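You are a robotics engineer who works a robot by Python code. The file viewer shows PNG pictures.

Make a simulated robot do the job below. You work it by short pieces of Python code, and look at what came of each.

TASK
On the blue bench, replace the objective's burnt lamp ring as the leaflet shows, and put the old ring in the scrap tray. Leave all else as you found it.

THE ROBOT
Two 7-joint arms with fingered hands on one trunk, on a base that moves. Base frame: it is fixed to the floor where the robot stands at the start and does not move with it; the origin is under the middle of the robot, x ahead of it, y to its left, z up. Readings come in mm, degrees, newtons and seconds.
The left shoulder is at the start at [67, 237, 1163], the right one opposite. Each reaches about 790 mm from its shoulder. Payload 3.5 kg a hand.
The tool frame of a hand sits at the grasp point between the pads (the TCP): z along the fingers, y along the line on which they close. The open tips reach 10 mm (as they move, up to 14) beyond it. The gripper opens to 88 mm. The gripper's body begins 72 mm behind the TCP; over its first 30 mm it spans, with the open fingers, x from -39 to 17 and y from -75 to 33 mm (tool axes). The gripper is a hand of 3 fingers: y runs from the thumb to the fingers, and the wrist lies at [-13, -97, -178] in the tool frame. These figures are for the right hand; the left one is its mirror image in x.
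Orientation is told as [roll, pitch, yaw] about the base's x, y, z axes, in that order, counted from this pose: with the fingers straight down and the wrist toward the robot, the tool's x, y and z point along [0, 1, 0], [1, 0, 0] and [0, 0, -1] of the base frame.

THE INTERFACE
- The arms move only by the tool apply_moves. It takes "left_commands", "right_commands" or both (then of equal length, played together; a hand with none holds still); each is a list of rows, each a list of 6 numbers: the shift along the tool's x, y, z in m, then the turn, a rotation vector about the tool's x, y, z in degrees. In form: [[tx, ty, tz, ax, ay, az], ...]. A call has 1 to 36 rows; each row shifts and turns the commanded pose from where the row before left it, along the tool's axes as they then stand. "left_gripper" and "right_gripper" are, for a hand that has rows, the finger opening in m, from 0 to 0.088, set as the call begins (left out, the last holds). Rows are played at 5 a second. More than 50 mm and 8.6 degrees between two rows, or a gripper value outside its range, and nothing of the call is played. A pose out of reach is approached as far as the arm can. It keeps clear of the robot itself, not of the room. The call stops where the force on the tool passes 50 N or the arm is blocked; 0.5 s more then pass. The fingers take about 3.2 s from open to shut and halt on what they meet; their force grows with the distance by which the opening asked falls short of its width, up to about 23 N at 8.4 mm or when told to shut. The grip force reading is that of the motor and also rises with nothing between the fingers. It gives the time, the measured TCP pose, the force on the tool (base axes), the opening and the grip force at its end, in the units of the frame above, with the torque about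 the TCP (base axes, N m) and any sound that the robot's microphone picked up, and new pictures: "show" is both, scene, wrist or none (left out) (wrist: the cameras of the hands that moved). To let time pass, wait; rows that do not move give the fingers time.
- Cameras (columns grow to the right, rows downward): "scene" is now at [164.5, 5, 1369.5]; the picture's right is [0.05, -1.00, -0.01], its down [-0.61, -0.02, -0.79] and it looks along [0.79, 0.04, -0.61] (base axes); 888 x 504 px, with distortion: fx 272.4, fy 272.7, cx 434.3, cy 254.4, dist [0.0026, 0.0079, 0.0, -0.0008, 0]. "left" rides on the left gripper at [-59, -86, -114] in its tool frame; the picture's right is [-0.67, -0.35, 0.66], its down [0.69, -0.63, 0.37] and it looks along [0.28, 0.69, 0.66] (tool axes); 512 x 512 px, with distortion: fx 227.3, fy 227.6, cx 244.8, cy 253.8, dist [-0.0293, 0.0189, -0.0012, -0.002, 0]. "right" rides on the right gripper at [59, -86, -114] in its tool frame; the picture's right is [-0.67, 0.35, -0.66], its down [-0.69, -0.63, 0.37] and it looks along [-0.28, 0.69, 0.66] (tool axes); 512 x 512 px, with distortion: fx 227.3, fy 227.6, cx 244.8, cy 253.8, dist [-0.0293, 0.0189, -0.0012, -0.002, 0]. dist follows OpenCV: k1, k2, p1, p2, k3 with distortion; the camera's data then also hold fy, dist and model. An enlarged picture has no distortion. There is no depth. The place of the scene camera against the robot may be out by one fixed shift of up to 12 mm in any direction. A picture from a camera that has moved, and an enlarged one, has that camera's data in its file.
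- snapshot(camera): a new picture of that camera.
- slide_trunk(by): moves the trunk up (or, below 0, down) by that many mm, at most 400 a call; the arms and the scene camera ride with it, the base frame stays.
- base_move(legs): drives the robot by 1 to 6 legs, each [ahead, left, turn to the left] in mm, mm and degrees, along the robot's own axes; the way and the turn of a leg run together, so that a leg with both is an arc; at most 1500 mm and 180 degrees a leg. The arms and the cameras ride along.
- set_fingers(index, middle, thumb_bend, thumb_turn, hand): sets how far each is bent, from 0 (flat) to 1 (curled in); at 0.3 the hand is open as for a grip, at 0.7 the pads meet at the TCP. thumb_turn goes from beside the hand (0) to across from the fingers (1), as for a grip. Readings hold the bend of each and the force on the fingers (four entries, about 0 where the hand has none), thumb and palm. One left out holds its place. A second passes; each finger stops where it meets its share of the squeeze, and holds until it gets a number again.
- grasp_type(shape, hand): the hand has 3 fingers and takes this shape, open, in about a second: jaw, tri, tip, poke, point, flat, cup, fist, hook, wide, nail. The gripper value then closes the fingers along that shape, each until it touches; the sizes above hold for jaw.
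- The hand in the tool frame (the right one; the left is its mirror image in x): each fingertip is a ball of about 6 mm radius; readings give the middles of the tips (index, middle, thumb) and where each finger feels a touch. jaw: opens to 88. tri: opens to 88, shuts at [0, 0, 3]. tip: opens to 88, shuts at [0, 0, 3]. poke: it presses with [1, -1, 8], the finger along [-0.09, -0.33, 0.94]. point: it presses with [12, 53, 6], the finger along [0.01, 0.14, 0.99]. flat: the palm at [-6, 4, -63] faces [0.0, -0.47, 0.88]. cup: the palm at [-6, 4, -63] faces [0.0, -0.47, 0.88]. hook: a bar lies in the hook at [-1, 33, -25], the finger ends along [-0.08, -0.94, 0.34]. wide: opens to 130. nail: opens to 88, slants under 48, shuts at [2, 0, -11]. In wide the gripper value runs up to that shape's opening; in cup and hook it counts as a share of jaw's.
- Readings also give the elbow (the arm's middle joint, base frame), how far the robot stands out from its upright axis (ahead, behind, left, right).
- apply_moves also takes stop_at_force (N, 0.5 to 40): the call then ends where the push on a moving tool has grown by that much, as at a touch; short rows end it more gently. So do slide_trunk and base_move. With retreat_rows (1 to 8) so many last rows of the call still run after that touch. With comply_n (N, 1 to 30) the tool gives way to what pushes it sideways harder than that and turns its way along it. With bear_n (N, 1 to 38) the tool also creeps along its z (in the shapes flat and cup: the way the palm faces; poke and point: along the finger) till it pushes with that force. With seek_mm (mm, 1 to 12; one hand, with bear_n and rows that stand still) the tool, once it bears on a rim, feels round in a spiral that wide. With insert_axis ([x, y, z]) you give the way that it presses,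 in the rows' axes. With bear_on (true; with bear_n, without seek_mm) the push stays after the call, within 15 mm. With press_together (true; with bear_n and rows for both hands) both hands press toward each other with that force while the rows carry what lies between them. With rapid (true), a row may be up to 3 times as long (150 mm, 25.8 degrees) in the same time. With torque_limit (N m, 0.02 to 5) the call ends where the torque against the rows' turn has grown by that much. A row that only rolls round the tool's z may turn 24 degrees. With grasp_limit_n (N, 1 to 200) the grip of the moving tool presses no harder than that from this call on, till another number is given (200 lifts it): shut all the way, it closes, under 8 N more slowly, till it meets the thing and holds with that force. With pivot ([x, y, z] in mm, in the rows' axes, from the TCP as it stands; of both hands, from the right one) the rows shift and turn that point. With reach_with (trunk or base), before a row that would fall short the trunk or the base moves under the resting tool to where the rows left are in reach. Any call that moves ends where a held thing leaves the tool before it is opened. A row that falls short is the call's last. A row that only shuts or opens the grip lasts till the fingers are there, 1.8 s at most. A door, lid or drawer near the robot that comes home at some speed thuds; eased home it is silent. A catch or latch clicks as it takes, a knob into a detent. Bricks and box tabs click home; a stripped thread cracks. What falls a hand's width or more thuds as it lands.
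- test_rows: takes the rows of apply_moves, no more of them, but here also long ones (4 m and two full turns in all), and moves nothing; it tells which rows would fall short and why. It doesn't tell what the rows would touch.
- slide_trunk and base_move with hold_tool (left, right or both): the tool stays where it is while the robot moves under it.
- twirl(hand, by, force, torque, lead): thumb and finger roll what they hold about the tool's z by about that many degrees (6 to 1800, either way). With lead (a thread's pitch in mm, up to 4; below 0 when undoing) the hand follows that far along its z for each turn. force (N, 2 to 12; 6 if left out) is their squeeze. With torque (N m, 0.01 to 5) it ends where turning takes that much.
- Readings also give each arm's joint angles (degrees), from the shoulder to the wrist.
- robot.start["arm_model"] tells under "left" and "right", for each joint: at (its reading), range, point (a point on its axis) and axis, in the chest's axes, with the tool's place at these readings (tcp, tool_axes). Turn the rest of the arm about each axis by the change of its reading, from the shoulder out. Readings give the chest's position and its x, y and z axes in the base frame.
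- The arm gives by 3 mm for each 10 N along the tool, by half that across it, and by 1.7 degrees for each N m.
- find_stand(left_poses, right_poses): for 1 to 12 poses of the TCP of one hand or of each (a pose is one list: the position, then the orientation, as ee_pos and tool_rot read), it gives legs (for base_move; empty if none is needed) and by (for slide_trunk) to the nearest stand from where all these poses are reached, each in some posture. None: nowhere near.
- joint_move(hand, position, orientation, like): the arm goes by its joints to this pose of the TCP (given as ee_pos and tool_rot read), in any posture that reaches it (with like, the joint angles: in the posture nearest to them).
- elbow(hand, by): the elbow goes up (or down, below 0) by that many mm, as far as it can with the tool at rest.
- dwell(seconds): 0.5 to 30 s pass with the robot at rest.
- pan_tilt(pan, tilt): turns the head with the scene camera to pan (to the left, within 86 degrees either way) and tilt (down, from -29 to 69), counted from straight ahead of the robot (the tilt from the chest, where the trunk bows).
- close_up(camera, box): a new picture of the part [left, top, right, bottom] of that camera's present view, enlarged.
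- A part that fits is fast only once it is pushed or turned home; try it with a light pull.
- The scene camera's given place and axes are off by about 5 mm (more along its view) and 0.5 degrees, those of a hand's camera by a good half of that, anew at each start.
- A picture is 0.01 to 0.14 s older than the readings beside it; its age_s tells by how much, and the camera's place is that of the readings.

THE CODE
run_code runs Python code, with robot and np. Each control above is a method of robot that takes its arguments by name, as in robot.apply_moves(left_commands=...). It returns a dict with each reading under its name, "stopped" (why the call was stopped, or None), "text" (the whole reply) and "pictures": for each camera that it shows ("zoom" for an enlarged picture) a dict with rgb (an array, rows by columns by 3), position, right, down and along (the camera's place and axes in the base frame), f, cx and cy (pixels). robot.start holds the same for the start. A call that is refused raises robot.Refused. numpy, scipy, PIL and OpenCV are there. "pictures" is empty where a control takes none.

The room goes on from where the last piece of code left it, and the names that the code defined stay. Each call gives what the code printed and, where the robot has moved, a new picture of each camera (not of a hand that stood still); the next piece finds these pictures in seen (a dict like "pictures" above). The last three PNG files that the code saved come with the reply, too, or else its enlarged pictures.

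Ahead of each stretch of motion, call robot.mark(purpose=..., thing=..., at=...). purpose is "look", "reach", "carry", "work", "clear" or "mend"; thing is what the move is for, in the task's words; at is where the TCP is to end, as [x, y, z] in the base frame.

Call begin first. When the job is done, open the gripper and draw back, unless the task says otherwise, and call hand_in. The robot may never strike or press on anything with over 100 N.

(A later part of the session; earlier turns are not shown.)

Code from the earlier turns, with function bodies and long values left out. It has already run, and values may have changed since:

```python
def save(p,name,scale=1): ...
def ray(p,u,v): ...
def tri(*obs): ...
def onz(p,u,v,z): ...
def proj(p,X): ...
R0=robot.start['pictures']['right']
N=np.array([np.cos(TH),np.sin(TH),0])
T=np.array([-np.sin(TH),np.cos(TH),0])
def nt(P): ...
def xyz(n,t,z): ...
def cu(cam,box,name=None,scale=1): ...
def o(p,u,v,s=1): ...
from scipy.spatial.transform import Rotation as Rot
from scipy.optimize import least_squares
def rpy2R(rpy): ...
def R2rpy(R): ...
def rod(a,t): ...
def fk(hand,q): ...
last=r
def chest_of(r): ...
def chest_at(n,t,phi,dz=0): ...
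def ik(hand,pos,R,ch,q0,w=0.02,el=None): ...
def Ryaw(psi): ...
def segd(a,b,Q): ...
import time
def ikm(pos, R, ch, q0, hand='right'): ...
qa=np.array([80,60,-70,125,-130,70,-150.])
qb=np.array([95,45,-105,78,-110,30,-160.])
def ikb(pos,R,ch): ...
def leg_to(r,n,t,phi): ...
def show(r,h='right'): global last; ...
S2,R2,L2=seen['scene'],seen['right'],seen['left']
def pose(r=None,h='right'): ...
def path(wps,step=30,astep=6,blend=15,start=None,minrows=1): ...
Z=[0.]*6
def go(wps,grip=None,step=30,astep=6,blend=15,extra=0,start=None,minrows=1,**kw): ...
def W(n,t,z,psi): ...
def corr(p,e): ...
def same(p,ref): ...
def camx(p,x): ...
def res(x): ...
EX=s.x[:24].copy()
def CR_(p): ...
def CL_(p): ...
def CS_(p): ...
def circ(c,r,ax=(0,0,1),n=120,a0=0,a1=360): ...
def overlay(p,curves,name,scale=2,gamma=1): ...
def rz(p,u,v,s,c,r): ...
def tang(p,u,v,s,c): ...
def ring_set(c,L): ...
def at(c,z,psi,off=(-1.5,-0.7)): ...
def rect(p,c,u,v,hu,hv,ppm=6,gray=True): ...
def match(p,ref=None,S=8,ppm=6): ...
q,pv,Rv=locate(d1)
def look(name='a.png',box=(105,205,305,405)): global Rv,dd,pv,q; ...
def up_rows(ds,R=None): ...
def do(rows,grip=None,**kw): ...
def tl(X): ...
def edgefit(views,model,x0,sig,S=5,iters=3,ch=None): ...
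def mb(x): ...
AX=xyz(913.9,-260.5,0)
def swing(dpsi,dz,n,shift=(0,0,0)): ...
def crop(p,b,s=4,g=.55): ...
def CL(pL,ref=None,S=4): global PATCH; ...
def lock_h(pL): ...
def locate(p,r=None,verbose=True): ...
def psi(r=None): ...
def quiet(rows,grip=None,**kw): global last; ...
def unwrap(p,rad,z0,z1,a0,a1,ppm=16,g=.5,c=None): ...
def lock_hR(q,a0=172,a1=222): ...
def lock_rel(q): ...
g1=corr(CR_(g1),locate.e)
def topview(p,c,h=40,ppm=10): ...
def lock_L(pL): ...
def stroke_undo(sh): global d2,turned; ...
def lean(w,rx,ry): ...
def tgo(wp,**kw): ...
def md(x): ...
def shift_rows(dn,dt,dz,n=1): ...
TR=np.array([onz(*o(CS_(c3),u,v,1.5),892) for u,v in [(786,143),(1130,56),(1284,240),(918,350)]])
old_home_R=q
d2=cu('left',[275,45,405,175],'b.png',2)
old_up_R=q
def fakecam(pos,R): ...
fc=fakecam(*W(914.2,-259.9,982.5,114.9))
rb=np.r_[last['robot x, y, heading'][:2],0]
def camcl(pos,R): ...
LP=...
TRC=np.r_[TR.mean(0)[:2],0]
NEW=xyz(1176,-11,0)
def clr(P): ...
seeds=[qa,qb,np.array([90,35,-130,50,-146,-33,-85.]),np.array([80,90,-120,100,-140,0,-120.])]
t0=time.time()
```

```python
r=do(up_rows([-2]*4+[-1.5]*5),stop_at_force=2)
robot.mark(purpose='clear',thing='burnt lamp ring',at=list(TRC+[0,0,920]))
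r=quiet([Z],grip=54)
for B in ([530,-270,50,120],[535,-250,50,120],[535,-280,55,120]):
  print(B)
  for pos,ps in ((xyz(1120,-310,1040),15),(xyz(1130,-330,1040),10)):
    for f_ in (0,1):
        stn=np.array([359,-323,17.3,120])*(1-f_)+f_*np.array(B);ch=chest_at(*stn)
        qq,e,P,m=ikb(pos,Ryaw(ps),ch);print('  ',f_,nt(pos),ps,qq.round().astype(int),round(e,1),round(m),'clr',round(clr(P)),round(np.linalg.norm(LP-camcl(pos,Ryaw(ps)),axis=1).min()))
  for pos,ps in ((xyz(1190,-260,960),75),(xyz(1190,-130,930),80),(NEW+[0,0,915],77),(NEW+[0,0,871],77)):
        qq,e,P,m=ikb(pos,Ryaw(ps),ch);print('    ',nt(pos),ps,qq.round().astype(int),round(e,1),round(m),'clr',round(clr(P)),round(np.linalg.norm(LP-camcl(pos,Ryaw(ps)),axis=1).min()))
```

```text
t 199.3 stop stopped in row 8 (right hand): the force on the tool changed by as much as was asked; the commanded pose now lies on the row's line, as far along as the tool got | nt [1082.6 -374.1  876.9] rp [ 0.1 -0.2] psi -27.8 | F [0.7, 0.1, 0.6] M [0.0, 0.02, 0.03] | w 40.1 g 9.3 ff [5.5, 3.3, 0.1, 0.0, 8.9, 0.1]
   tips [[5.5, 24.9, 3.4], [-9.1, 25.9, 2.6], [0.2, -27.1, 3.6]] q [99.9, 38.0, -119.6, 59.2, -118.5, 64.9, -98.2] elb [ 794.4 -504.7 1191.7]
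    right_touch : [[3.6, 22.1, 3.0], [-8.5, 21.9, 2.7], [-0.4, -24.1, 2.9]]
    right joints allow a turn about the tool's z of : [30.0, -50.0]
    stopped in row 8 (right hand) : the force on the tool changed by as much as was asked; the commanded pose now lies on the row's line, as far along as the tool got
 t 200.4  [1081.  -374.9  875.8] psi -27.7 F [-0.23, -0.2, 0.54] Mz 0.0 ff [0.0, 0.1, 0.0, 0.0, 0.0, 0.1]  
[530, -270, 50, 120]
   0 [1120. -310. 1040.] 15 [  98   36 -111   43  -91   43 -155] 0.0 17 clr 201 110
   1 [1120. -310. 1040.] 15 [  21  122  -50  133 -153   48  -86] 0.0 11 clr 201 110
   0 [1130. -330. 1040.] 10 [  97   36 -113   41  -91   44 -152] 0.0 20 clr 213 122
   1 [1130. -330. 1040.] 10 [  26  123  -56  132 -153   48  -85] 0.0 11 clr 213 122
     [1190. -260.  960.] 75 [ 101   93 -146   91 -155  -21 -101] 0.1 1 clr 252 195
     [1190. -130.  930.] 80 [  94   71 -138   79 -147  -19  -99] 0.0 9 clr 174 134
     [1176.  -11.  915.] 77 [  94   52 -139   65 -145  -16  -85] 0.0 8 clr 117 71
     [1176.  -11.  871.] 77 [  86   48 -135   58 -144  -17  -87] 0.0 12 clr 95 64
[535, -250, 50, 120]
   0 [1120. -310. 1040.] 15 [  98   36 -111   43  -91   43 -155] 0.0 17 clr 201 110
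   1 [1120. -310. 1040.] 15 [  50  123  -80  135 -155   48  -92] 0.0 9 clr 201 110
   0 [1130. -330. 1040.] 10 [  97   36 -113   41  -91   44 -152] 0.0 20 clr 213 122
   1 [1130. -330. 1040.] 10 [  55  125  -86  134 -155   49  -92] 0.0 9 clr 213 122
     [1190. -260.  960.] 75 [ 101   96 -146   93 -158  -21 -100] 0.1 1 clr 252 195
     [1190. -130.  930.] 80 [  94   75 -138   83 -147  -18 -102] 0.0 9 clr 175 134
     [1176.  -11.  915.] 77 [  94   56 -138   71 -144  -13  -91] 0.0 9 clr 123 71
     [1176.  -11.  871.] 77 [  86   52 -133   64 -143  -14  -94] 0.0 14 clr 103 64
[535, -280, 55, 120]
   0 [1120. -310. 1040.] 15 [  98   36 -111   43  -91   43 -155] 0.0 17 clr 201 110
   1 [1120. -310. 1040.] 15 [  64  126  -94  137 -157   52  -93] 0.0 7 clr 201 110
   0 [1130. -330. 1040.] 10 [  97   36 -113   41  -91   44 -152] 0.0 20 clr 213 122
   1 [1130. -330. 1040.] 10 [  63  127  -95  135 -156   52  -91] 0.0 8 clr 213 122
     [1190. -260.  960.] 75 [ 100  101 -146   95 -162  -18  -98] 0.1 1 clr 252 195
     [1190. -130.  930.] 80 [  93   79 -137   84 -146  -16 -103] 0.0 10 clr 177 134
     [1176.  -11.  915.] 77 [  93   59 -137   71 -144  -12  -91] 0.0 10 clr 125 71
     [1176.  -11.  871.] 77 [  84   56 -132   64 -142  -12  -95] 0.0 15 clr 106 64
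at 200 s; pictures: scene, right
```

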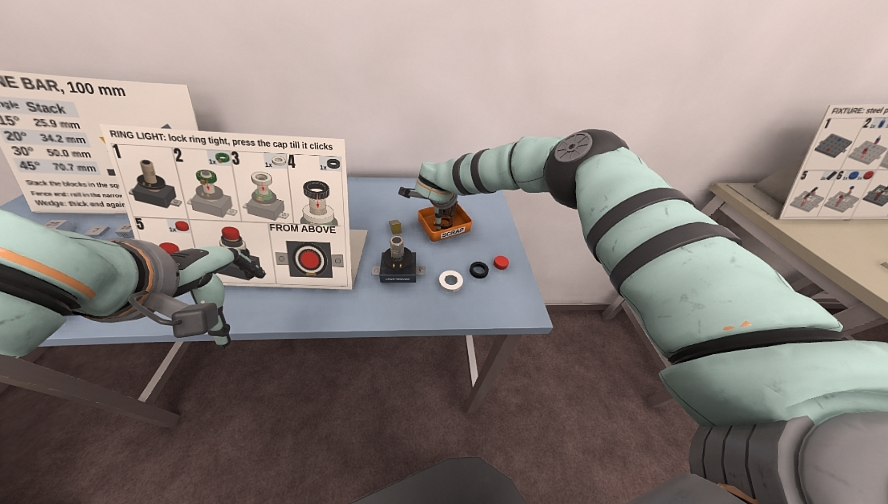

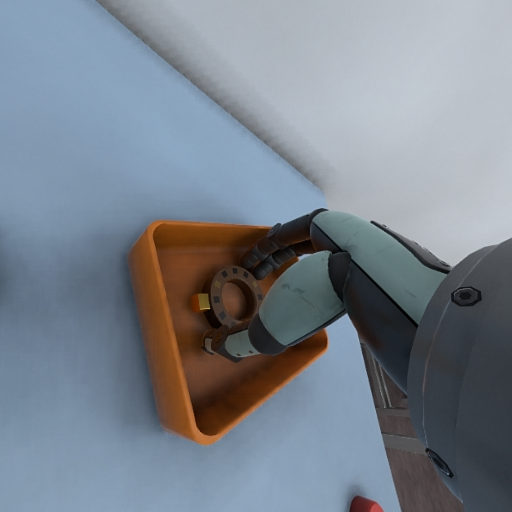

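```python
STAND_A=last['robot x, y, heading']
robot.mark(purpose='reach',thing='new lamp ring',at=list(NEW+[0,0,871]))
r=tgo([at(TRC,925,-28,(-2,1)),W(1120,-318,930,15)],blend=14,astep=7)
r=robot.slide_trunk(by=130);show(r);print(r['chest position'],r['chest axes'],r['stands out'])
lg=leg_to(last,528,-265,51);print(lg)
r=robot.base_move(legs=[lg],hold_tool='right');show(r);print(nt(np.r_[r['robot x, y, heading'][:2],0]),r['robot x, y, heading'][2]-15.9,r['stands out'],r['chest position'])
```

```text
t 202.9 stop None | nt [1122.5 -318.8  930.9] rp [-0.2  0.3] psi 15.1 | F [0.2, 0.9, -0.6] M [0.01, -0.01, -0.02] | w 55.1 g 0.0 ff [0.0, 0.0, 0.0, 0.1, 0.0, 0.0]
   tips [[6.4, 33.0, 4.0], [-8.5, 32.8, 4.2], [-0.2, -34.0, 3.2]] q [96.6, 38.3, -103.8, 44.4, -97.7, 47.2, -157.1] elb [ 795.6 -508.9 1181.6]
    right joints allow a turn about the tool's z of : [40.0, 0.0]
t 205.1 stop None | nt [1118.7 -318.8 1092.1] rp [-0.4 -2.3] psi 14.9 | F [-1.0, 0.0, 0.5] M [-0.01, 0.0, -0.03] | w 55.1 g 0.0 ff [0.0, 0.1, 0.1, 0.0, 0.0, 0.0]
   tips [[6.4, 33.0, 4.0], [-8.5, 32.8, 4.2], [-0.2, -34.0, 3.2]] q [90.0, 27.7, -100.4, 24.6, -90.8, 49.9, -171.9] elb [ 758.4 -475.7 1303.3]
[414.1, -225.7, 1288.4] [[0.8367, 0.547, -0.0266], [-0.5472, 0.837, -0.0004], [0.0221, 0.0149, 0.9996]] [787.0, 251.0, 508.0, 331.0]
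[174.62016881423762, -47.486600526575096, 33.7]
t 210.4 stop None | nt [1111.8 -325.8 1092.7] rp [ 0.1 -2.5] psi 14.6 | F [-0.2, -0.1, -0.1] M [0.01, 0.02, 0.01] | w 55.1 g 0.1 ff [0.0, 0.0, 0.0, 0.0, 0.0, 0.0]
   tips [[6.4, 33.0, 4.0], [-8.5, 32.8, 4.2], [-0.2, -34.0, 3.2]] q [106.9, 123.6, -126.2, 131.6, -151.4, 65.0, -117.2] elb [ 916.3 -618.  1368. ]
[ 520.2 -271.5    0. ] 50.50000000000001 [474.0, 258.0, 506.0, 591.0] [566.5, -136.6, 1290.1]
at 210 s; pictures: scene, right, left
```

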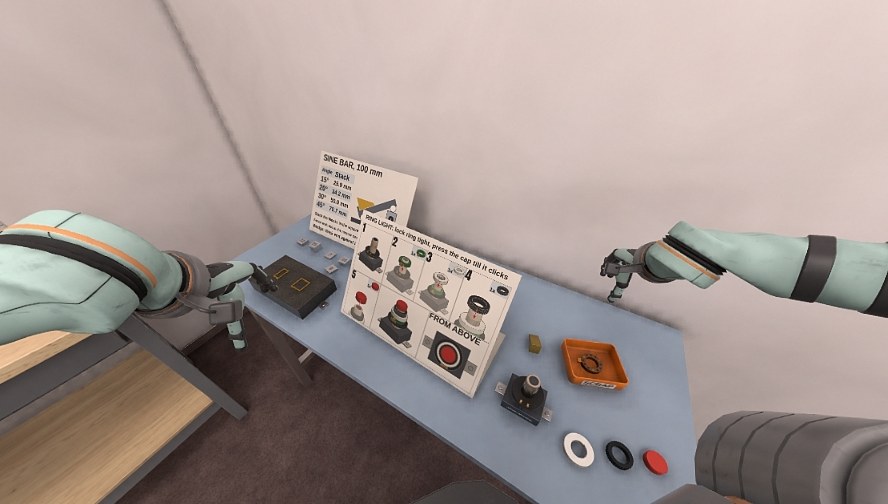

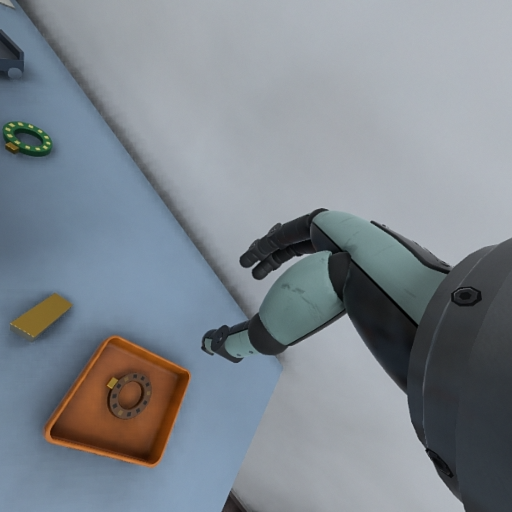

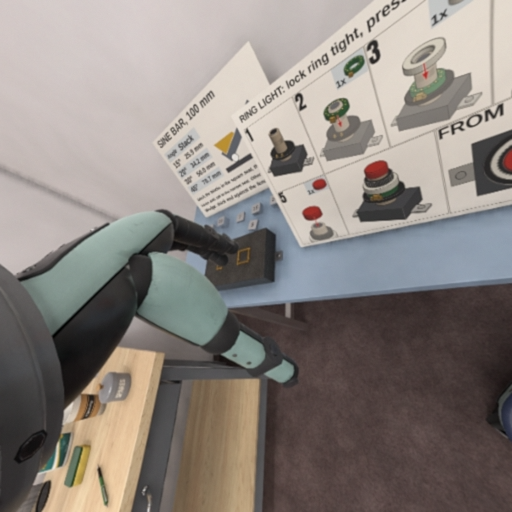

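```python
R6=CR_(seen['right']);S6=corr(seen['scene'],EX[12:18])
h1=CR_(cu('right',[0,20,150,170],'a.png',2))
print('ring',nt(onz(R6,28,137,872)),'sine bar',nt(onz(R6,16,80,861)),nt(onz(R6,0,78,861)))
X=onz(S6,521,276,1125);print('leaf top r',nt(X),'top l',nt(onz(S6,367,210,1125)))
def chest_at(n,t,phi,dz=0):
    CR=Rot.from_euler('yz',[7.6-6.08*dz/130,phi+15.9],degrees=True).as_matrix();h=np.radians(phi+15.9)
    return xyz(n,t,1158.5+dz)+(9-33*dz/130)*np.array([np.cos(h),np.sin(h),0]),CR
print(chest_at(520.2,-271.5,50.5,131)[0],last['chest position'])
for stn in ([520.2,-271.5,50.5,131],[520.2,-271.5,50.5,70],[550,-225,55,131],[555,-200,55,131]):
    ch=chest_at(*stn);print(stn)
    for pos,ps in ((xyz(1190,-260,1000),65),(xyz(1190,-130,950),75),(NEW+[0,0,915],74),(NEW+[0,0,871],74)):
        qq,e,P,m=ikb(pos,Ryaw(ps),ch);print('    ',nt(pos),ps,qq.round().astype(int),round(e,1),round(m),'clr',round(clr(P)),nt(P[3]))
```

```text
ring [1172.   -19.2  872. ] sine bar [1216.5   85.7  861. ] [1198.7   84.2  861. ]
leaf top r [1004.9 -171.4 1125. ] top l [1030.3  238.9 1125. ]
[ 564.96775326 -140.82450064 1289.5       ] [566.5, -136.6, 1290.1]
[520.2, -271.5, 50.5, 131]
     [1190. -260. 1000.] 65 [ 100   88 -147   88 -164  -15  -82] 0.5 0 clr 244 [1003.6 -472.7 1386.5]
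     [1190. -130.  950.] 75 [  88   63 -139   69 -148  -22  -87] 0.0 8 clr 166 [1020.8 -354.3 1332.5]
     [1176.  -11.  915.] 74 [  81   40 -140   44 -149  -26  -67] 0.0 7 clr 87 [ 988.5 -257.4 1266.7]
     [1176.  -11.  871.] 74 [  72   34 -137   28 -150  -31  -64] 0.0 10 clr 49 [ 970.8 -252.4 1207.8]
[520.2, -271.5, 50.5, 70]
     [1190. -260. 1000.] 65 [ 118  103 -147  104  -98   17 -172] 30.2 0 clr 211 [ 982.1 -527.4 1334.2]
     [1190. -130.  950.] 75 [ 104   71 -147   80 -157  -21  -79] 0.1 0 clr 167 [1023.2 -366.9 1326. ]
     [1176.  -11.  915.] 74 [  97   49 -145   62 -149  -21  -70] 0.0 2 clr 98 [1007.4 -262.2 1279.8]
     [1176.  -11.  871.] 74 [  90   47 -141   56 -148  -20  -74] 0.0 6 clr 76 [1007.9 -258.  1239.6]
[550, -225, 55, 131]
     [1190. -260. 1000.] 65 [  98  107 -147   98 -164  -13  -95] 14.2 0 clr 247 [1013.8 -482.7 1378.6]
     [1190. -130.  950.] 75 [  87   81 -138   87 -145  -13 -105] 0.0 9 clr 173 [1058.9 -358.9 1354. ]
     [1176.  -11.  915.] 74 [  83   61 -133   73 -142   -8  -97] 0.0 14 clr 123 [1054.6 -259.1 1312.4]
     [1176.  -11.  871.] 74 [  74   57 -128   65 -141   -9 -100] 0.0 19 clr 104 [1051.6 -254.4 1270.2]
[555, -200, 55, 131]
     [1190. -260. 1000.] 65 [ -41  120  -14   99 -139  -18 -108] 0.0 25 clr 244 [1011.  -443.4 1406.1]
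     [1190. -130.  950.] 75 [  86   85 -137   90 -146  -13 -108] 0.0 10 clr 173 [1060.7 -356.  1356.6]
     [1176.  -11.  915.] 74 [  82   66 -130   78 -141   -6 -104] 0.0 17 clr 127 [1065.  -260.8 1316. ]
     [1176.  -11.  871.] 74 [  72   62 -123   71 -139   -6 -108] 0.0 24 clr 110 [1063.3 -256.7 1274.1]
at 210 s; pictures: a.png
```

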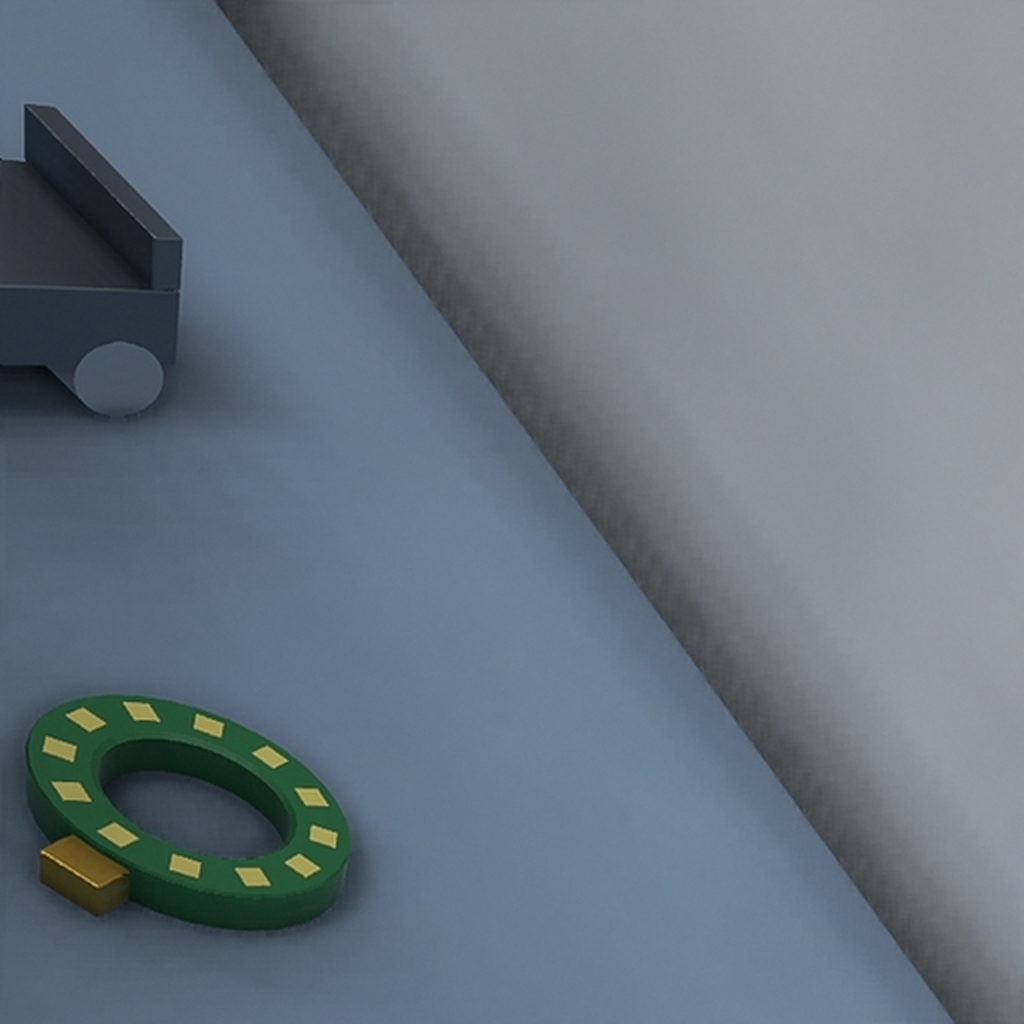

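```python
for stn in ([540,-190,56,131],[540,-190,60,131],[540,-160,56,131],[535,-200,60,131]):
    ch=chest_at(*stn);print(stn)
    for pos,ps in ((xyz(1190,-150,1000),75),(NEW+[0,0,915],74),(NEW+[0,0,871],74)):
        qq,e,P,m=ikb(pos,Ryaw(ps),ch);print('    ',nt(pos),ps,qq.round().astype(int),round(e,1),round(m),'clr',round(clr(P)),nt(P[3]))
def manifold(pos,R,ch,n=40):
    rng=np.random.default_rng(0);out=[]
    for k in range(n):
        s0=seeds[k%4]+rng.normal(0,25,7)
        qq,e,P=ik('right',pos,R,ch,s0,w=0.003)
        if e<0.5 and qq[4]<-80: out.append((round(P[3][2]),round(clr(P)),qq.round().astype(int).tolist()))
    return sorted(out)
for m_ in manifold(NEW+[0,0,871],Ryaw(74),chest_at(540,-190,58,131))[::3]: print(m_)
for w in (W(1170,-300,1000,68),W(1170,-300,970,68),W(1170,-310,950,68)):
    print(robot.test_rows(right_commands=path([w]))['text'].split('\n')[0])
```

```text
[540, -190, 56, 131]
     [1190. -150. 1000.] 75 [  99   94 -147   92 -164  -19  -89] 4.7 0 clr 193 [1032.6 -379.1 1384.7]
     [1176.  -11.  915.] 74 [  81   68 -131   77 -142   -9 -102] 0.0 16 clr 123 [1052.8 -253.  1315.7]
     [1176.  -11.  871.] 74 [  71   64 -124   69 -140  -10 -106] 0.0 23 clr 104 [1051.  -247.9 1274. ]
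[540, -190, 60, 131]
     [1190. -150. 1000.] 75 [  98  102 -147   93 -164  -19  -92] 9.5 0 clr 194 [1034.6 -381.3 1380.7]
     [1176.  -11.  915.] 74 [  77   75 -128   81 -141   -7 -107] 0.0 19 clr 126 [1061.5 -255.6 1318. ]
     [1176.  -11.  871.] 74 [  67   71 -120   74 -135   -8 -114] 0.0 27 clr 109 [1060.5 -249.7 1277.4]
[540, -160, 56, 131]
     [1190. -150. 1000.] 75 [  98   99 -147   92 -164  -22  -91] 7.3 0 clr 193 [1025.6 -371.4 1381.9]
     [1176.  -11.  915.] 74 [  79   73 -129   80 -141   -9 -107] 0.0 18 clr 124 [1055.2 -250.1 1318.7]
     [1176.  -11.  871.] 74 [  69   69 -122   73 -137  -10 -113] 0.0 25 clr 106 [1054.5 -244.  1278.1]
[535, -200, 60, 131]
     [1190. -150. 1000.] 75 [  98  100 -147   92 -164  -20  -90] 7.6 0 clr 194 [1033.1 -380.7 1381.6]
     [1176.  -11.  915.] 74 [  78   73 -130   78 -141   -8 -103] 0.0 17 clr 124 [1055.3 -253.5 1316.5]
     [1176.  -11.  871.] 74 [  69   68 -122   71 -138   -9 -109] 0.0 25 clr 106 [1053.9 -247.8 1275.5]
(1269, 107, [66, 69, -116, 72, -163, -7, -89])
(1270, 107, [66, 69, -117, 72, -159, -7, -92])
(1272, 107, [67, 68, -118, 72, -152, -8, -98])
(1274, 107, [68, 68, -120, 72, -145, -8, -104])
(1278, 107, [70, 67, -124, 72, -132, -9, -114])
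(1280, 107, [72, 66, -127, 72, -125, -11, -119])
(1284, 107, [74, 65, -131, 71, -116, -13, -125])
(1289, 107, [77, 63, -137, 71, -105, -16, -130])
(1295, 105, [80, 60, -146, 71, -94, -21, -133])
every row is in reach
right hand would fall short: row 9, 10 (row 9: joint 3, 7 at its end (1 is at the shoulder); short by 10.0 mm and 5.0 degrees; another posture of the arm reaches the last pose; with reach_with the robot looks for a place from which the rows are in reach)
right hand would fall short: row 9, 10, 11 (row 9: joint 7 at its end (1 is at the shoulder); short by 18.0 mm and 6.0 degrees; another posture of the arm reaches the last pose; with reach_with the robot looks for a place from which the rows are in reach)
at 210 s; pictures: scene
```

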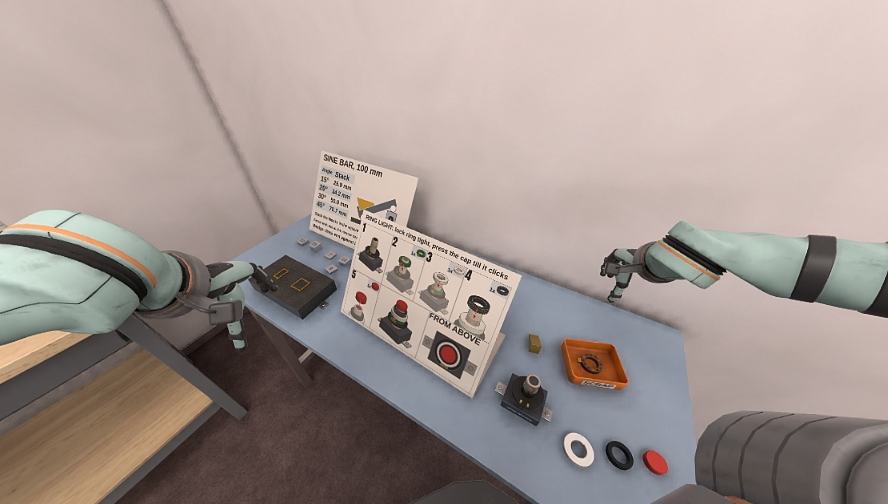

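```python
r=tgo([W(1185,-300,985,50)],grip=60)
lg=leg_to(last,540,-190,58);print(lg)
r=robot.base_move(legs=[lg]);show(r);print(nt(np.r_[r['robot x, y, heading'][:2],0]),r['robot x, y, heading'][2]-15.9,r['stands out'],r['chest position'])
```

```text
t 213.0 stop None | nt [1184.9 -298.7  985.2] rp [0.4 0.1] psi 50.2 | F [-0.4, 0.1, -0.3] M [-0.02, -0.03, -0.01] | w 61.4 g 0.1 ff [0.0, 0.0, 0.0, 0.1, 0.0, 0.0]
   tips [[4.8, 36.0, 3.6], [-9.3, 36.2, 4.2], [0.7, -37.4, 2.8]] q [84.3, 99.6, -127.2, 97.8, -91.4, 7.4, -164.8] elb [ 987.5 -526.7 1369.4]
    right joints allow a turn about the tool's z of : [0.0, 0.0]
[77.88825198401904, 31.530786581146184, 7.5]
t 214.7 stop None | nt [1204.1 -123.1  985.5] rp [0.  0.2] psi 58.0 | F [0.4, -0.1, -0.3] M [0.0, -0.02, 0.05] | w 61.4 g 0.0 ff [0.0, 0.0, 0.1, 0.1, 0.0, 0.1]
   tips [[4.8, 36.0, 3.6], [-9.3, 36.2, 4.2], [0.7, -37.4, 2.8]] q [84.5, 99.6, -127.5, 98.1, -94.7, 7.3, -161.5] elb [1038.8 -383.  1369. ]
[ 541.4 -188.7    0. ] 58.1 [479.0, 265.0, 508.0, 605.0] [566.0, -48.9, 1289.6]
at 215 s; pictures: scene, right, left
```

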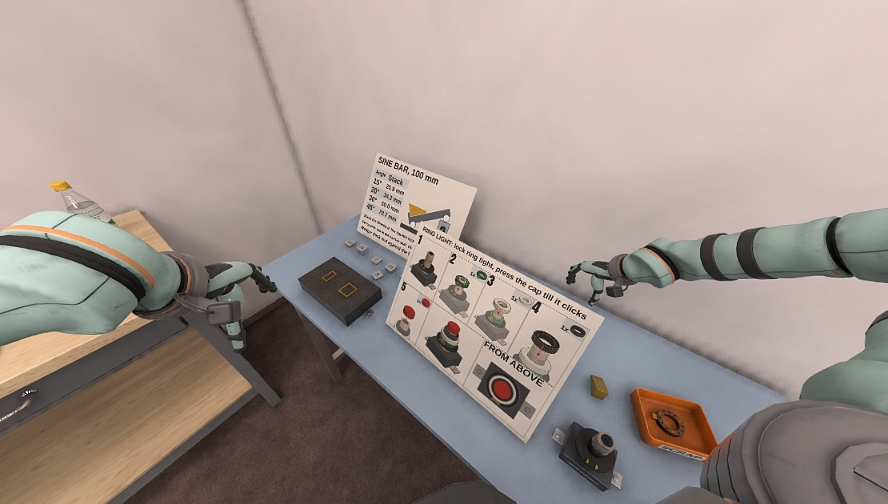

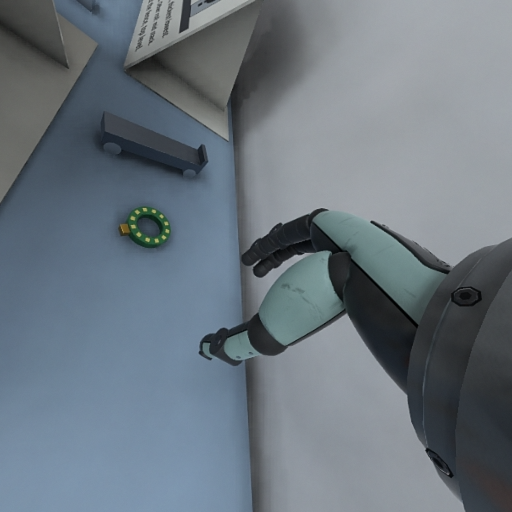

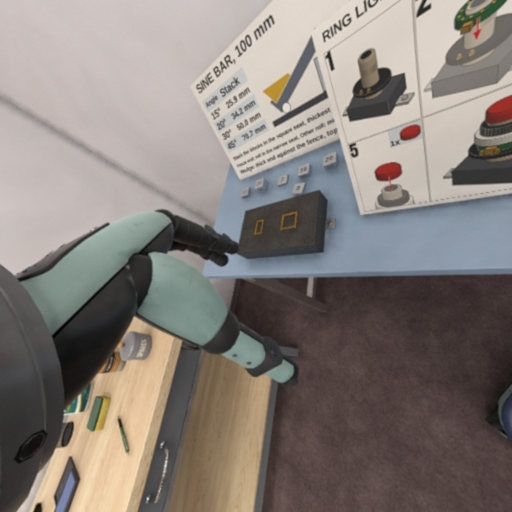

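```python
from scipy import ndimage
def leds(p):
    im=np.asarray(p['rgb']).astype(float);R_,G_,B_=im[...,0],im[...,1],im[...,2]
    green=(G_>R_*1.35)&(G_>B_*1.15)
    m=(R_>B_*1.25)&(G_>R_*.9)&(G_<R_*1.25)&(R_>70)
    lab,n=ndimage.label(m);out=[]
    for i in range(1,n+1):
        b=lab==i
        if b.sum()<12: continue
        ring=ndimage.binary_dilation(b,iterations=5)&~ndimage.binary_dilation(b,iterations=3)
        if green[ring].mean()>.8: out.append(ndimage.center_of_mass(b)[::-1])
    return np.array(out)
RL=19.4
def ledpts(x):
    a=np.radians(x[3]+30*np.arange(12));P=RL*(np.outer(np.cos(a),N)+np.outer(np.sin(a),T))
    return xyz(*x[:3])+Rot.from_rotvec(x[4]*N+x[5]*T,degrees=True).apply(P)
def ringfit(p,z,yaw,sz=2,st=.01):
    U=leds(p);G=np.array([onz(p,u,v,z) for u,v in U])
    c=least_squares(lambda c:np.linalg.norm(G[:,:2]-c,axis=1)-RL,G[:,:2].mean(0)).x
    x=np.r_[nt(np.r_[c,z]),yaw,0,0]
    ang=np.degrees(np.arctan2((G-np.r_[c,z])@T,(G-np.r_[c,z])@N));idx=np.round((ang-yaw)/30).astype(int)%12
    s=least_squares(lambda x:np.r_[(proj(p,ledpts(x))[idx]-U).ravel()/.3,(x[2]-z)/sz,x[4]/st,x[5]/st],x,loss='soft_l1')
    print('ring',s.x.round(2).tolist(),'n',len(U),'rms',round(float(np.sqrt(np.mean(s.fun[:-3]**2))*.3),2));return s.x
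h2=CR_(cu('right',[100,180,196,276],'a.png',2))
x=ringfit(h2,872.5,207,.01);ringfit(h2,872.5,207,20);ringfit(h1,872.5,207,.01);ringfit(h1,872.5,207,20);ringfit(g1,872.5,207,20)
G=np.array([onz(*o(old_home_R,u,v,2),923.5) for u,v in [(644,335),(591,354),(557,408),(553,484),(584,565)]]);print(np.linalg.norm(G[:,:2]-AX[:2],axis=1),np.linalg.norm(G[0]-G[4])/np.sqrt(3))
NEW=xyz(x[0],x[1],0)
for wp in ([at(NEW,910,73)],[W(1195,-70,935,66),at(NEW,905,73)]):
    print(robot.test_rows(right_commands=path(wp+[at(NEW,871,73)]))['text'].split('\n')[0])
```

```text
ring [1173.59, -17.7, 872.5, 206.88, -0.0, -0.0] n 12 rms 0.11
ring [1173.61, -17.66, 872.44, 206.88, -0.0, -0.0] n 12 rms 0.11
ring [1173.44, -18.65, 872.5, 206.77, -0.0, -0.0] n 9 rms 0.12
ring [1173.75, -18.13, 871.85, 206.77, -0.0, -0.0] n 9 rms 0.08
ring [1170.29, -18.81, 876.17, 207.04, -0.0, -0.0] n 8 rms 0.12
[19.47607877 19.60006272 19.54998188 19.50441308 19.63121302] 19.432104020580653
every row is in reach
every row is in reach
at 215 s; pictures: scene, a.png
```

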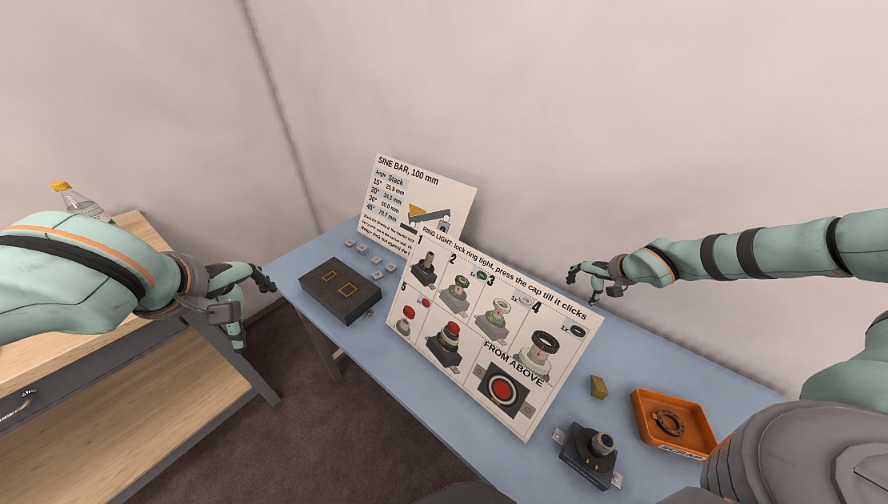

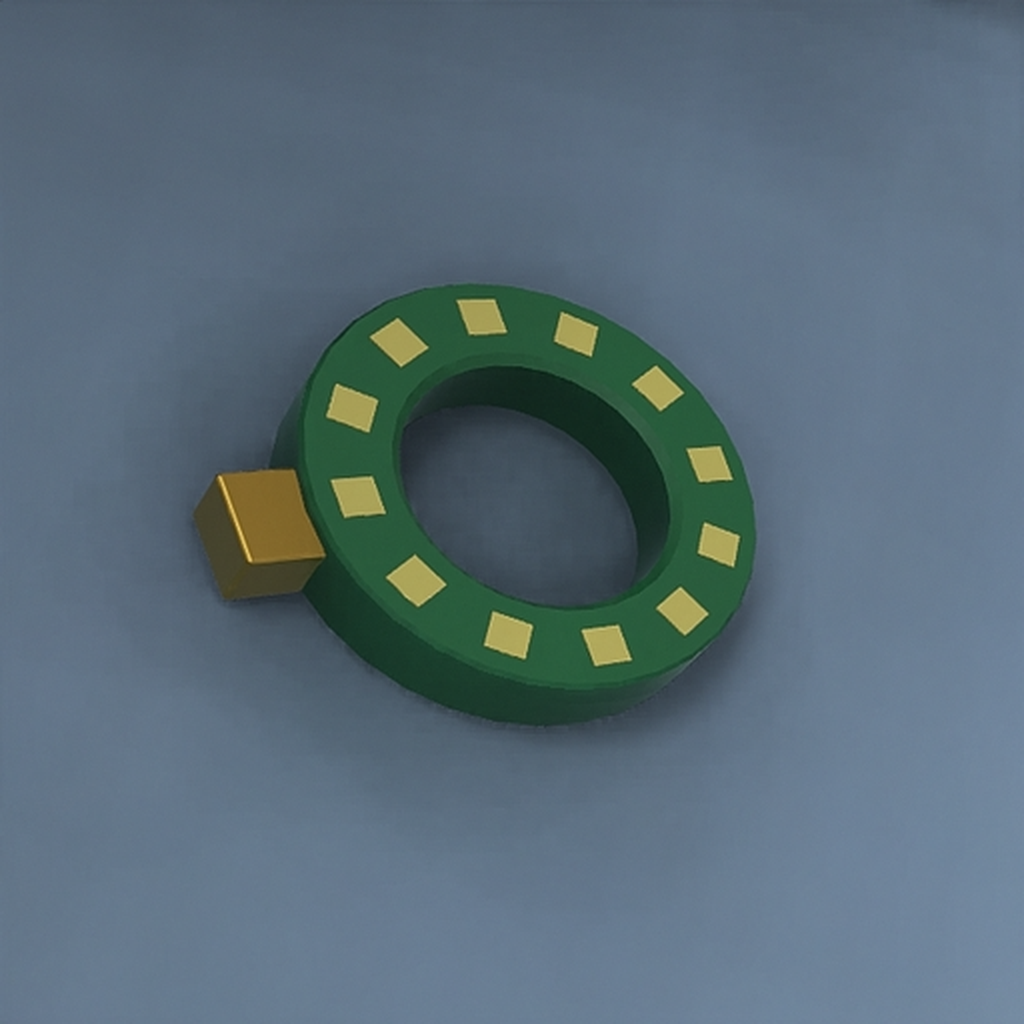

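```python
RL=19.5
robot.mark(purpose='reach',thing='new lamp ring',at=list(at(NEW,871,73)[0]))
r=tgo([W(1185,-50,935,68),at(NEW,893,73,(-2,0))],extra=1)
def ring_tool(x): 
    p0,R0=pose();return (R0.T@(xyz(*x[:3])-p0)).round(1)
h3=CR_(cu('right',[160,225,310,375],'a.png',2));x=ringfit(h3,872,207,20);print(ring_tool(x))
C_,CRr=chest_of(last);P=C_+(CRr@fk('right',last['right_joint angles'])[2].T).T;print('clr',clr(P))
d3=cu('scene',[440,190,740,420],'b.png',1.3)
```

```text
t 216.9 stop None | nt [1169.2  -20.1  893.5] rp [-0.1 -0.1] psi 73.1 | F [0.1, -0.5, 0.8] M [0.0, -0.01, 0.0] | w 61.4 g 0.1 ff [0.1, 0.0, 0.0, 0.0, 0.1, 0.0]
   tips [[4.8, 36.0, 3.6], [-9.3, 36.2, 4.2], [0.7, -37.4, 2.8]] q [75.2, 73.3, -127.0, 81.9, -104.9, -6.2, -143.5] elb [1059.8 -262.6 1306.3]
    right joints allow a turn about the tool's z of : [0.0, 0.0]
ring [1173.62, -16.01, 872.03, 206.86, -0.0, -0.0] n 9 rms 0.12
[-3.   5.1 21.5]
clr 115.78763228348528
at 217 s; pictures: scene, right, left, a.png, b.png
```

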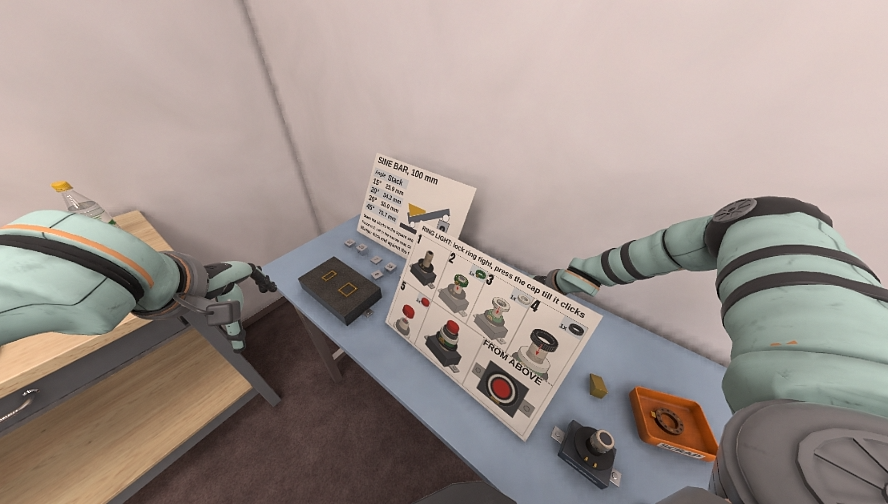

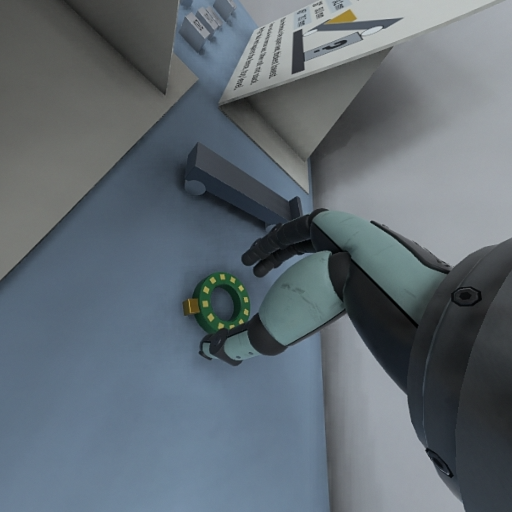

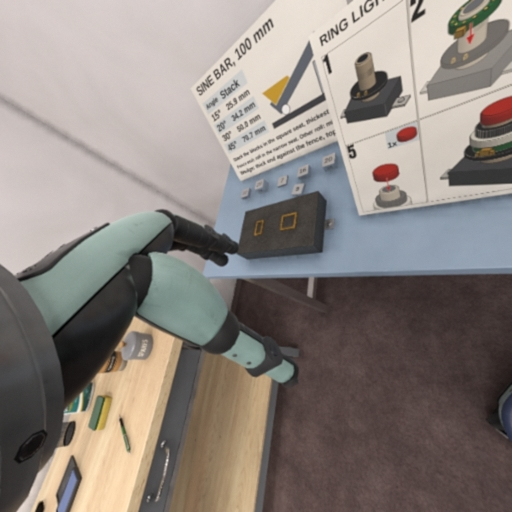

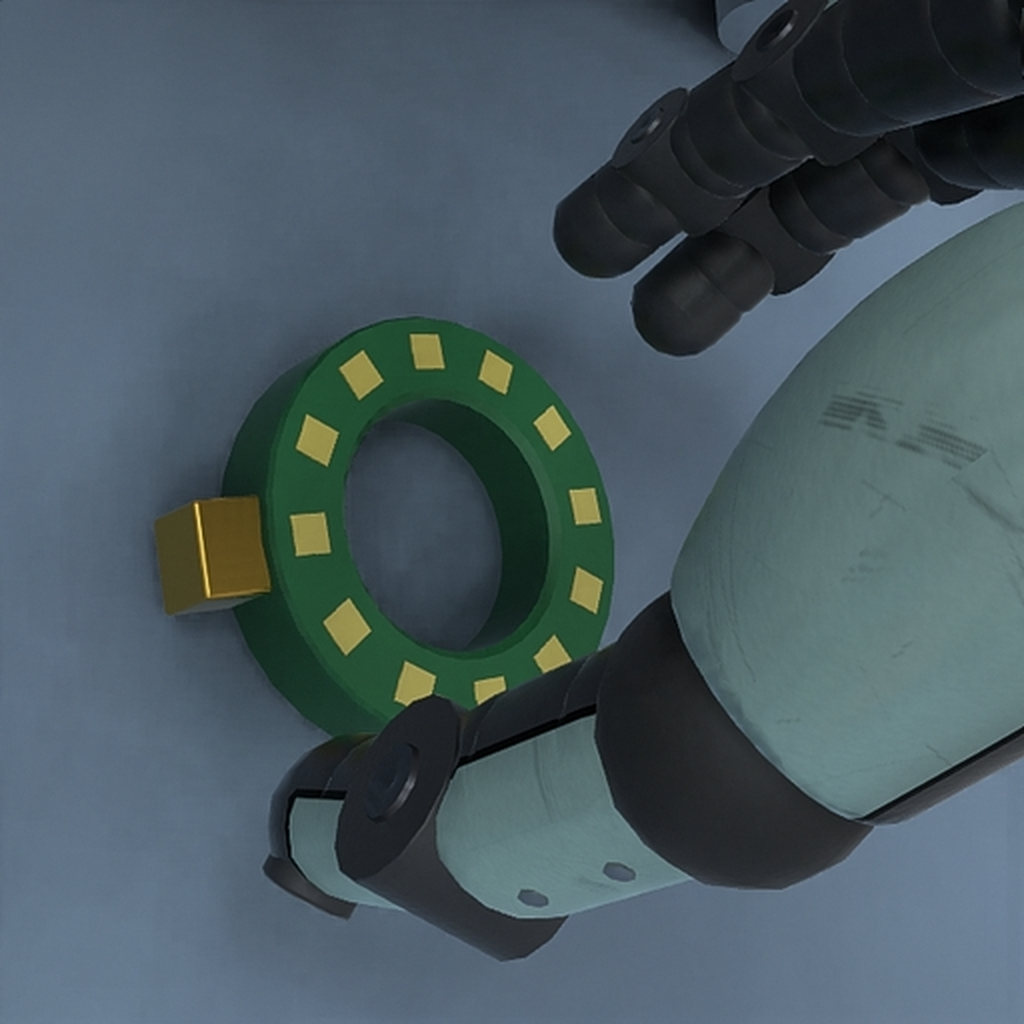

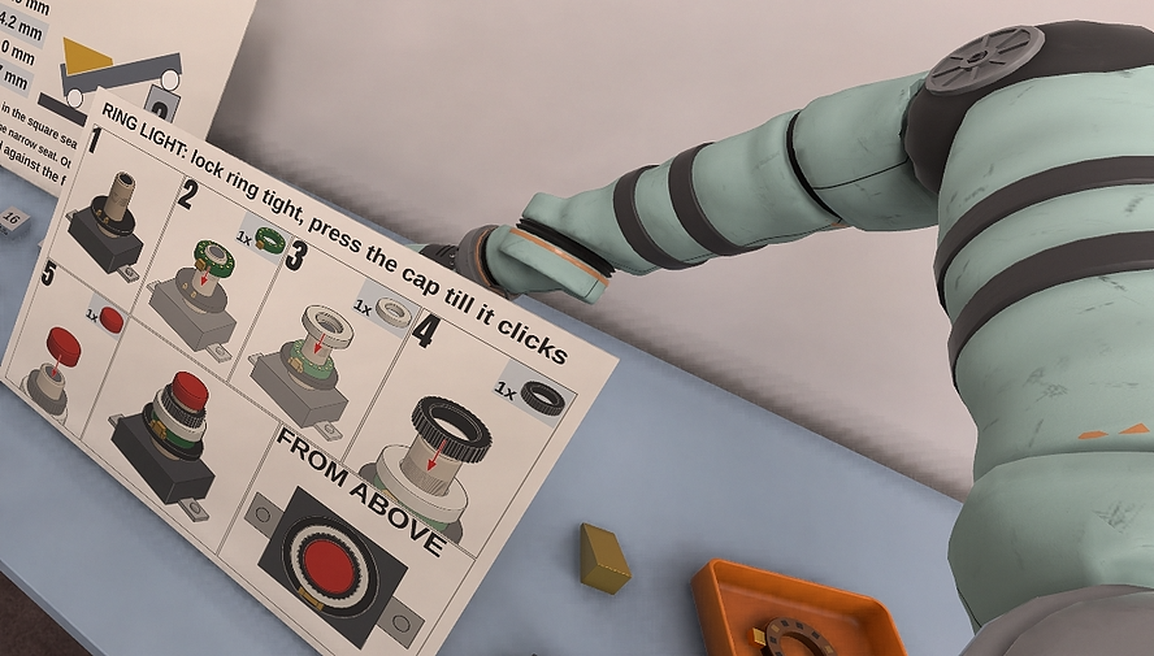

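```python
rows=[[-.0005,.0022,.004,0,0,0],[-.0005,.0022,.006,0,0,0],[0,0,.005,0,0,0],[0,0,.004,0,0,0],[0,0,.003,0,0,0]]
print(robot.test_rows(right_commands=rows)['text'].split('\n')[0])
r=do(rows,grip=57,stop_at_force=2)
h3=CR_(cu('right',[160,225,310,375],'a.png',2));x=ringfit(h3,872,207,20);print(ring_tool(x))
```

```text
every row is in reach
t 218.4 stop None | nt [1173.5  -16.1  870.1] rp [ 0.  -0.1] psi 73.1 | F [-0.4, -0.3, 0.0] M [0.02, -0.01, 0.01] | w 59.0 g 0.1 ff [0.0, 0.0, 0.1, 0.1, 0.1, 0.0]
   tips [[4.5, 33.9, 3.1], [-8.7, 34.6, 3.5], [-0.7, -35.6, 2.7]] q [72.8, 69.0, -128.0, 76.6, -104.7, -9.5, -140.0] elb [1060.9 -242.2 1288.4]
    right joints allow a turn about the tool's z of : [0.0, -60.0]
ring [1174.52, -16.2, 870.34, 206.87, -0.0, -0.0] n 8 rms 0.12
[-1.   0.2 -0.2]
at 218 s; pictures: scene, right, a.png
```

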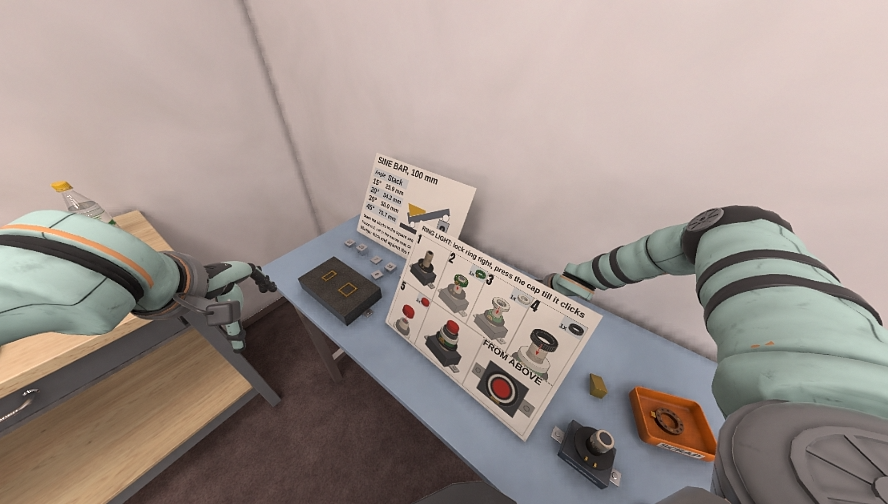

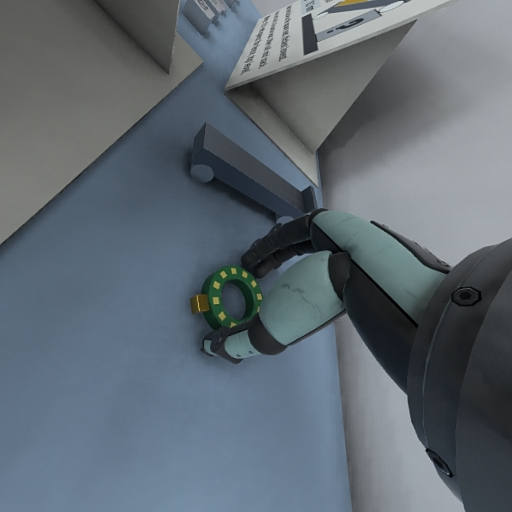

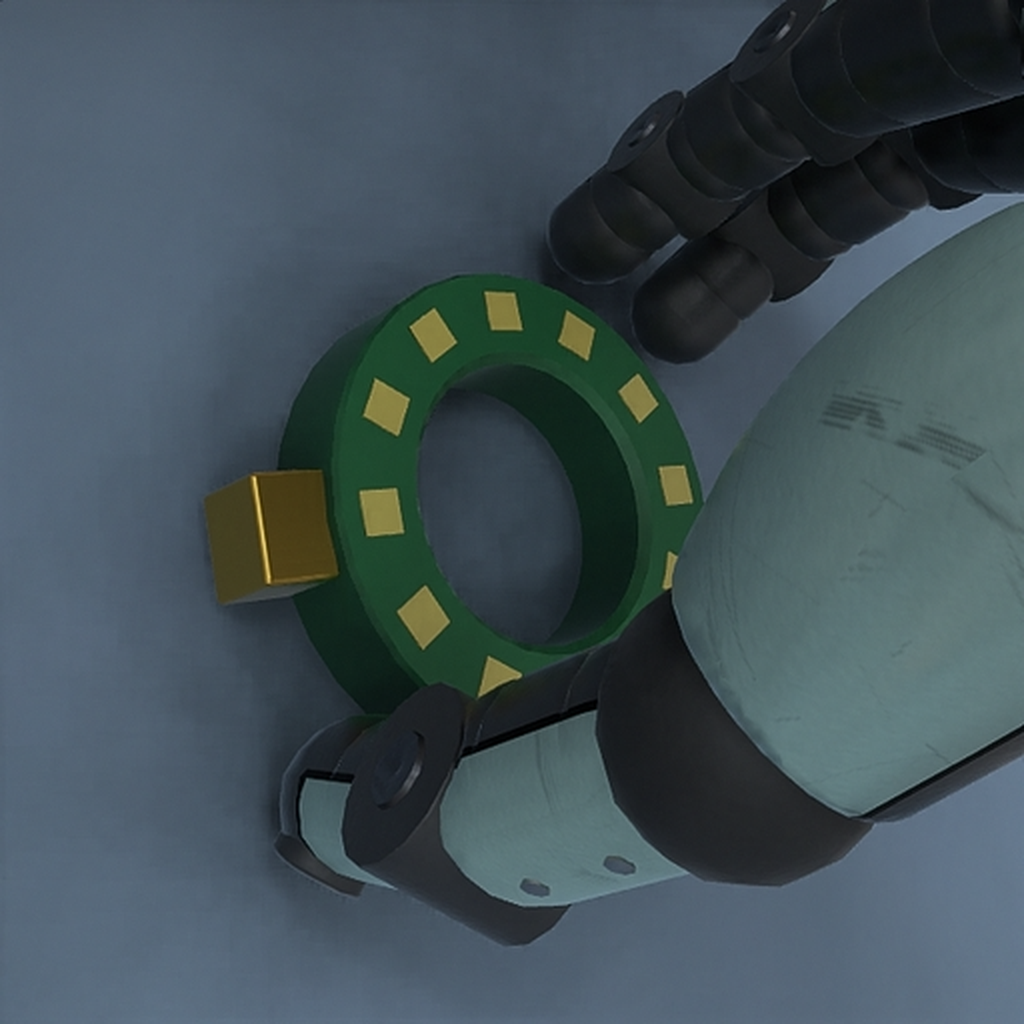

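```python
r=do([[0,0,.0006,0,0,0]]+[Z]*4,grip=0,grasp_limit_n=10)
h3=CR_(cu('right',[160,225,310,375],'b.png',2));x=ringfit(h3,872,207,20,5);print(ring_tool(x))
robot.mark(purpose='carry',thing='new lamp ring',at=list(at(AX,922.5,46)[0]))
if min(r['right_finger forces'][0],r['right_finger forces'][1],r['right_finger forces'][4])>1:
    r=tgo([at(NEW,905,73),W(1188,-55,940,67),W(1204,-123,985,56)])
    h3=CR_(cu('right',[160,225,310,375],'a.png',2));x=ringfit(h3,986,190,20,5);print(ring_tool(x))
```

```text
t 220.7 stop None | nt [1172.1  -16.3  870.7] rp [-0.1 -0.2] psi 73.1 | F [-0.4, 0.3, -0.1] M [0.04, 0.0, 0.0] | w 39.4 g 7.1 ff [3.9, 3.5, 0.1, 0.0, 7.6, 0.1]
   tips [[5.3, 25.0, 3.7], [-10.4, 24.8, 4.2], [-0.7, -29.0, 2.5]] q [72.4, 69.1, -127.4, 76.7, -104.5, -9.2, -140.8] elb [1061.4 -245.5 1286.1]
    left_mean force : [-0.12, -0.12, 0.05]
    right_mean force : [0.11, 0.07, 0.28]
    right_touch : [[2.9, 21.2, 3.2], [-8.4, 21.1, 4.3], [-0.4, -25.3, 2.8]]
    right joints allow a turn about the tool's z of : [0.0, -60.0]
ring [1175.04, -16.82, 872.02, 204.67, -0.5, 0.14] n 7 rms 0.07
[-3.   0.4 -1.3]
t 222.7 stop None | nt [1204.7 -122.4  984.1] rp [ 0.1 -0.2] psi 56.0 | F [0.6, 0.4, 0.9] M [0.02, -0.02, 0.03] | w 40.4 g 10.1 ff [4.0, 4.5, 0.0, 0.1, 8.8, 0.0]
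   tips [[5.3, 25.0, 3.7], [-9.7, 24.7, 3.2], [-0.4, -28.8, 1.8]] q [87.1, 98.3, -130.5, 97.9, -110.1, 7.3, -143.5] elb [1042.3 -376.  1371.8]
    right_touch : [[2.5, 20.9, 3.1], [-8.4, 20.5, 2.7], [0.3, -24.9, 2.2]]
    right joints allow a turn about the tool's z of : [0.0, 0.0]
ring [1206.23, -124.95, 985.55, 187.8, 0.34, 0.99] n 7 rms 0.07
[-2.6 -1.3 -1.5]
at 223 s; pictures: scene, right, b.png, a.png
```

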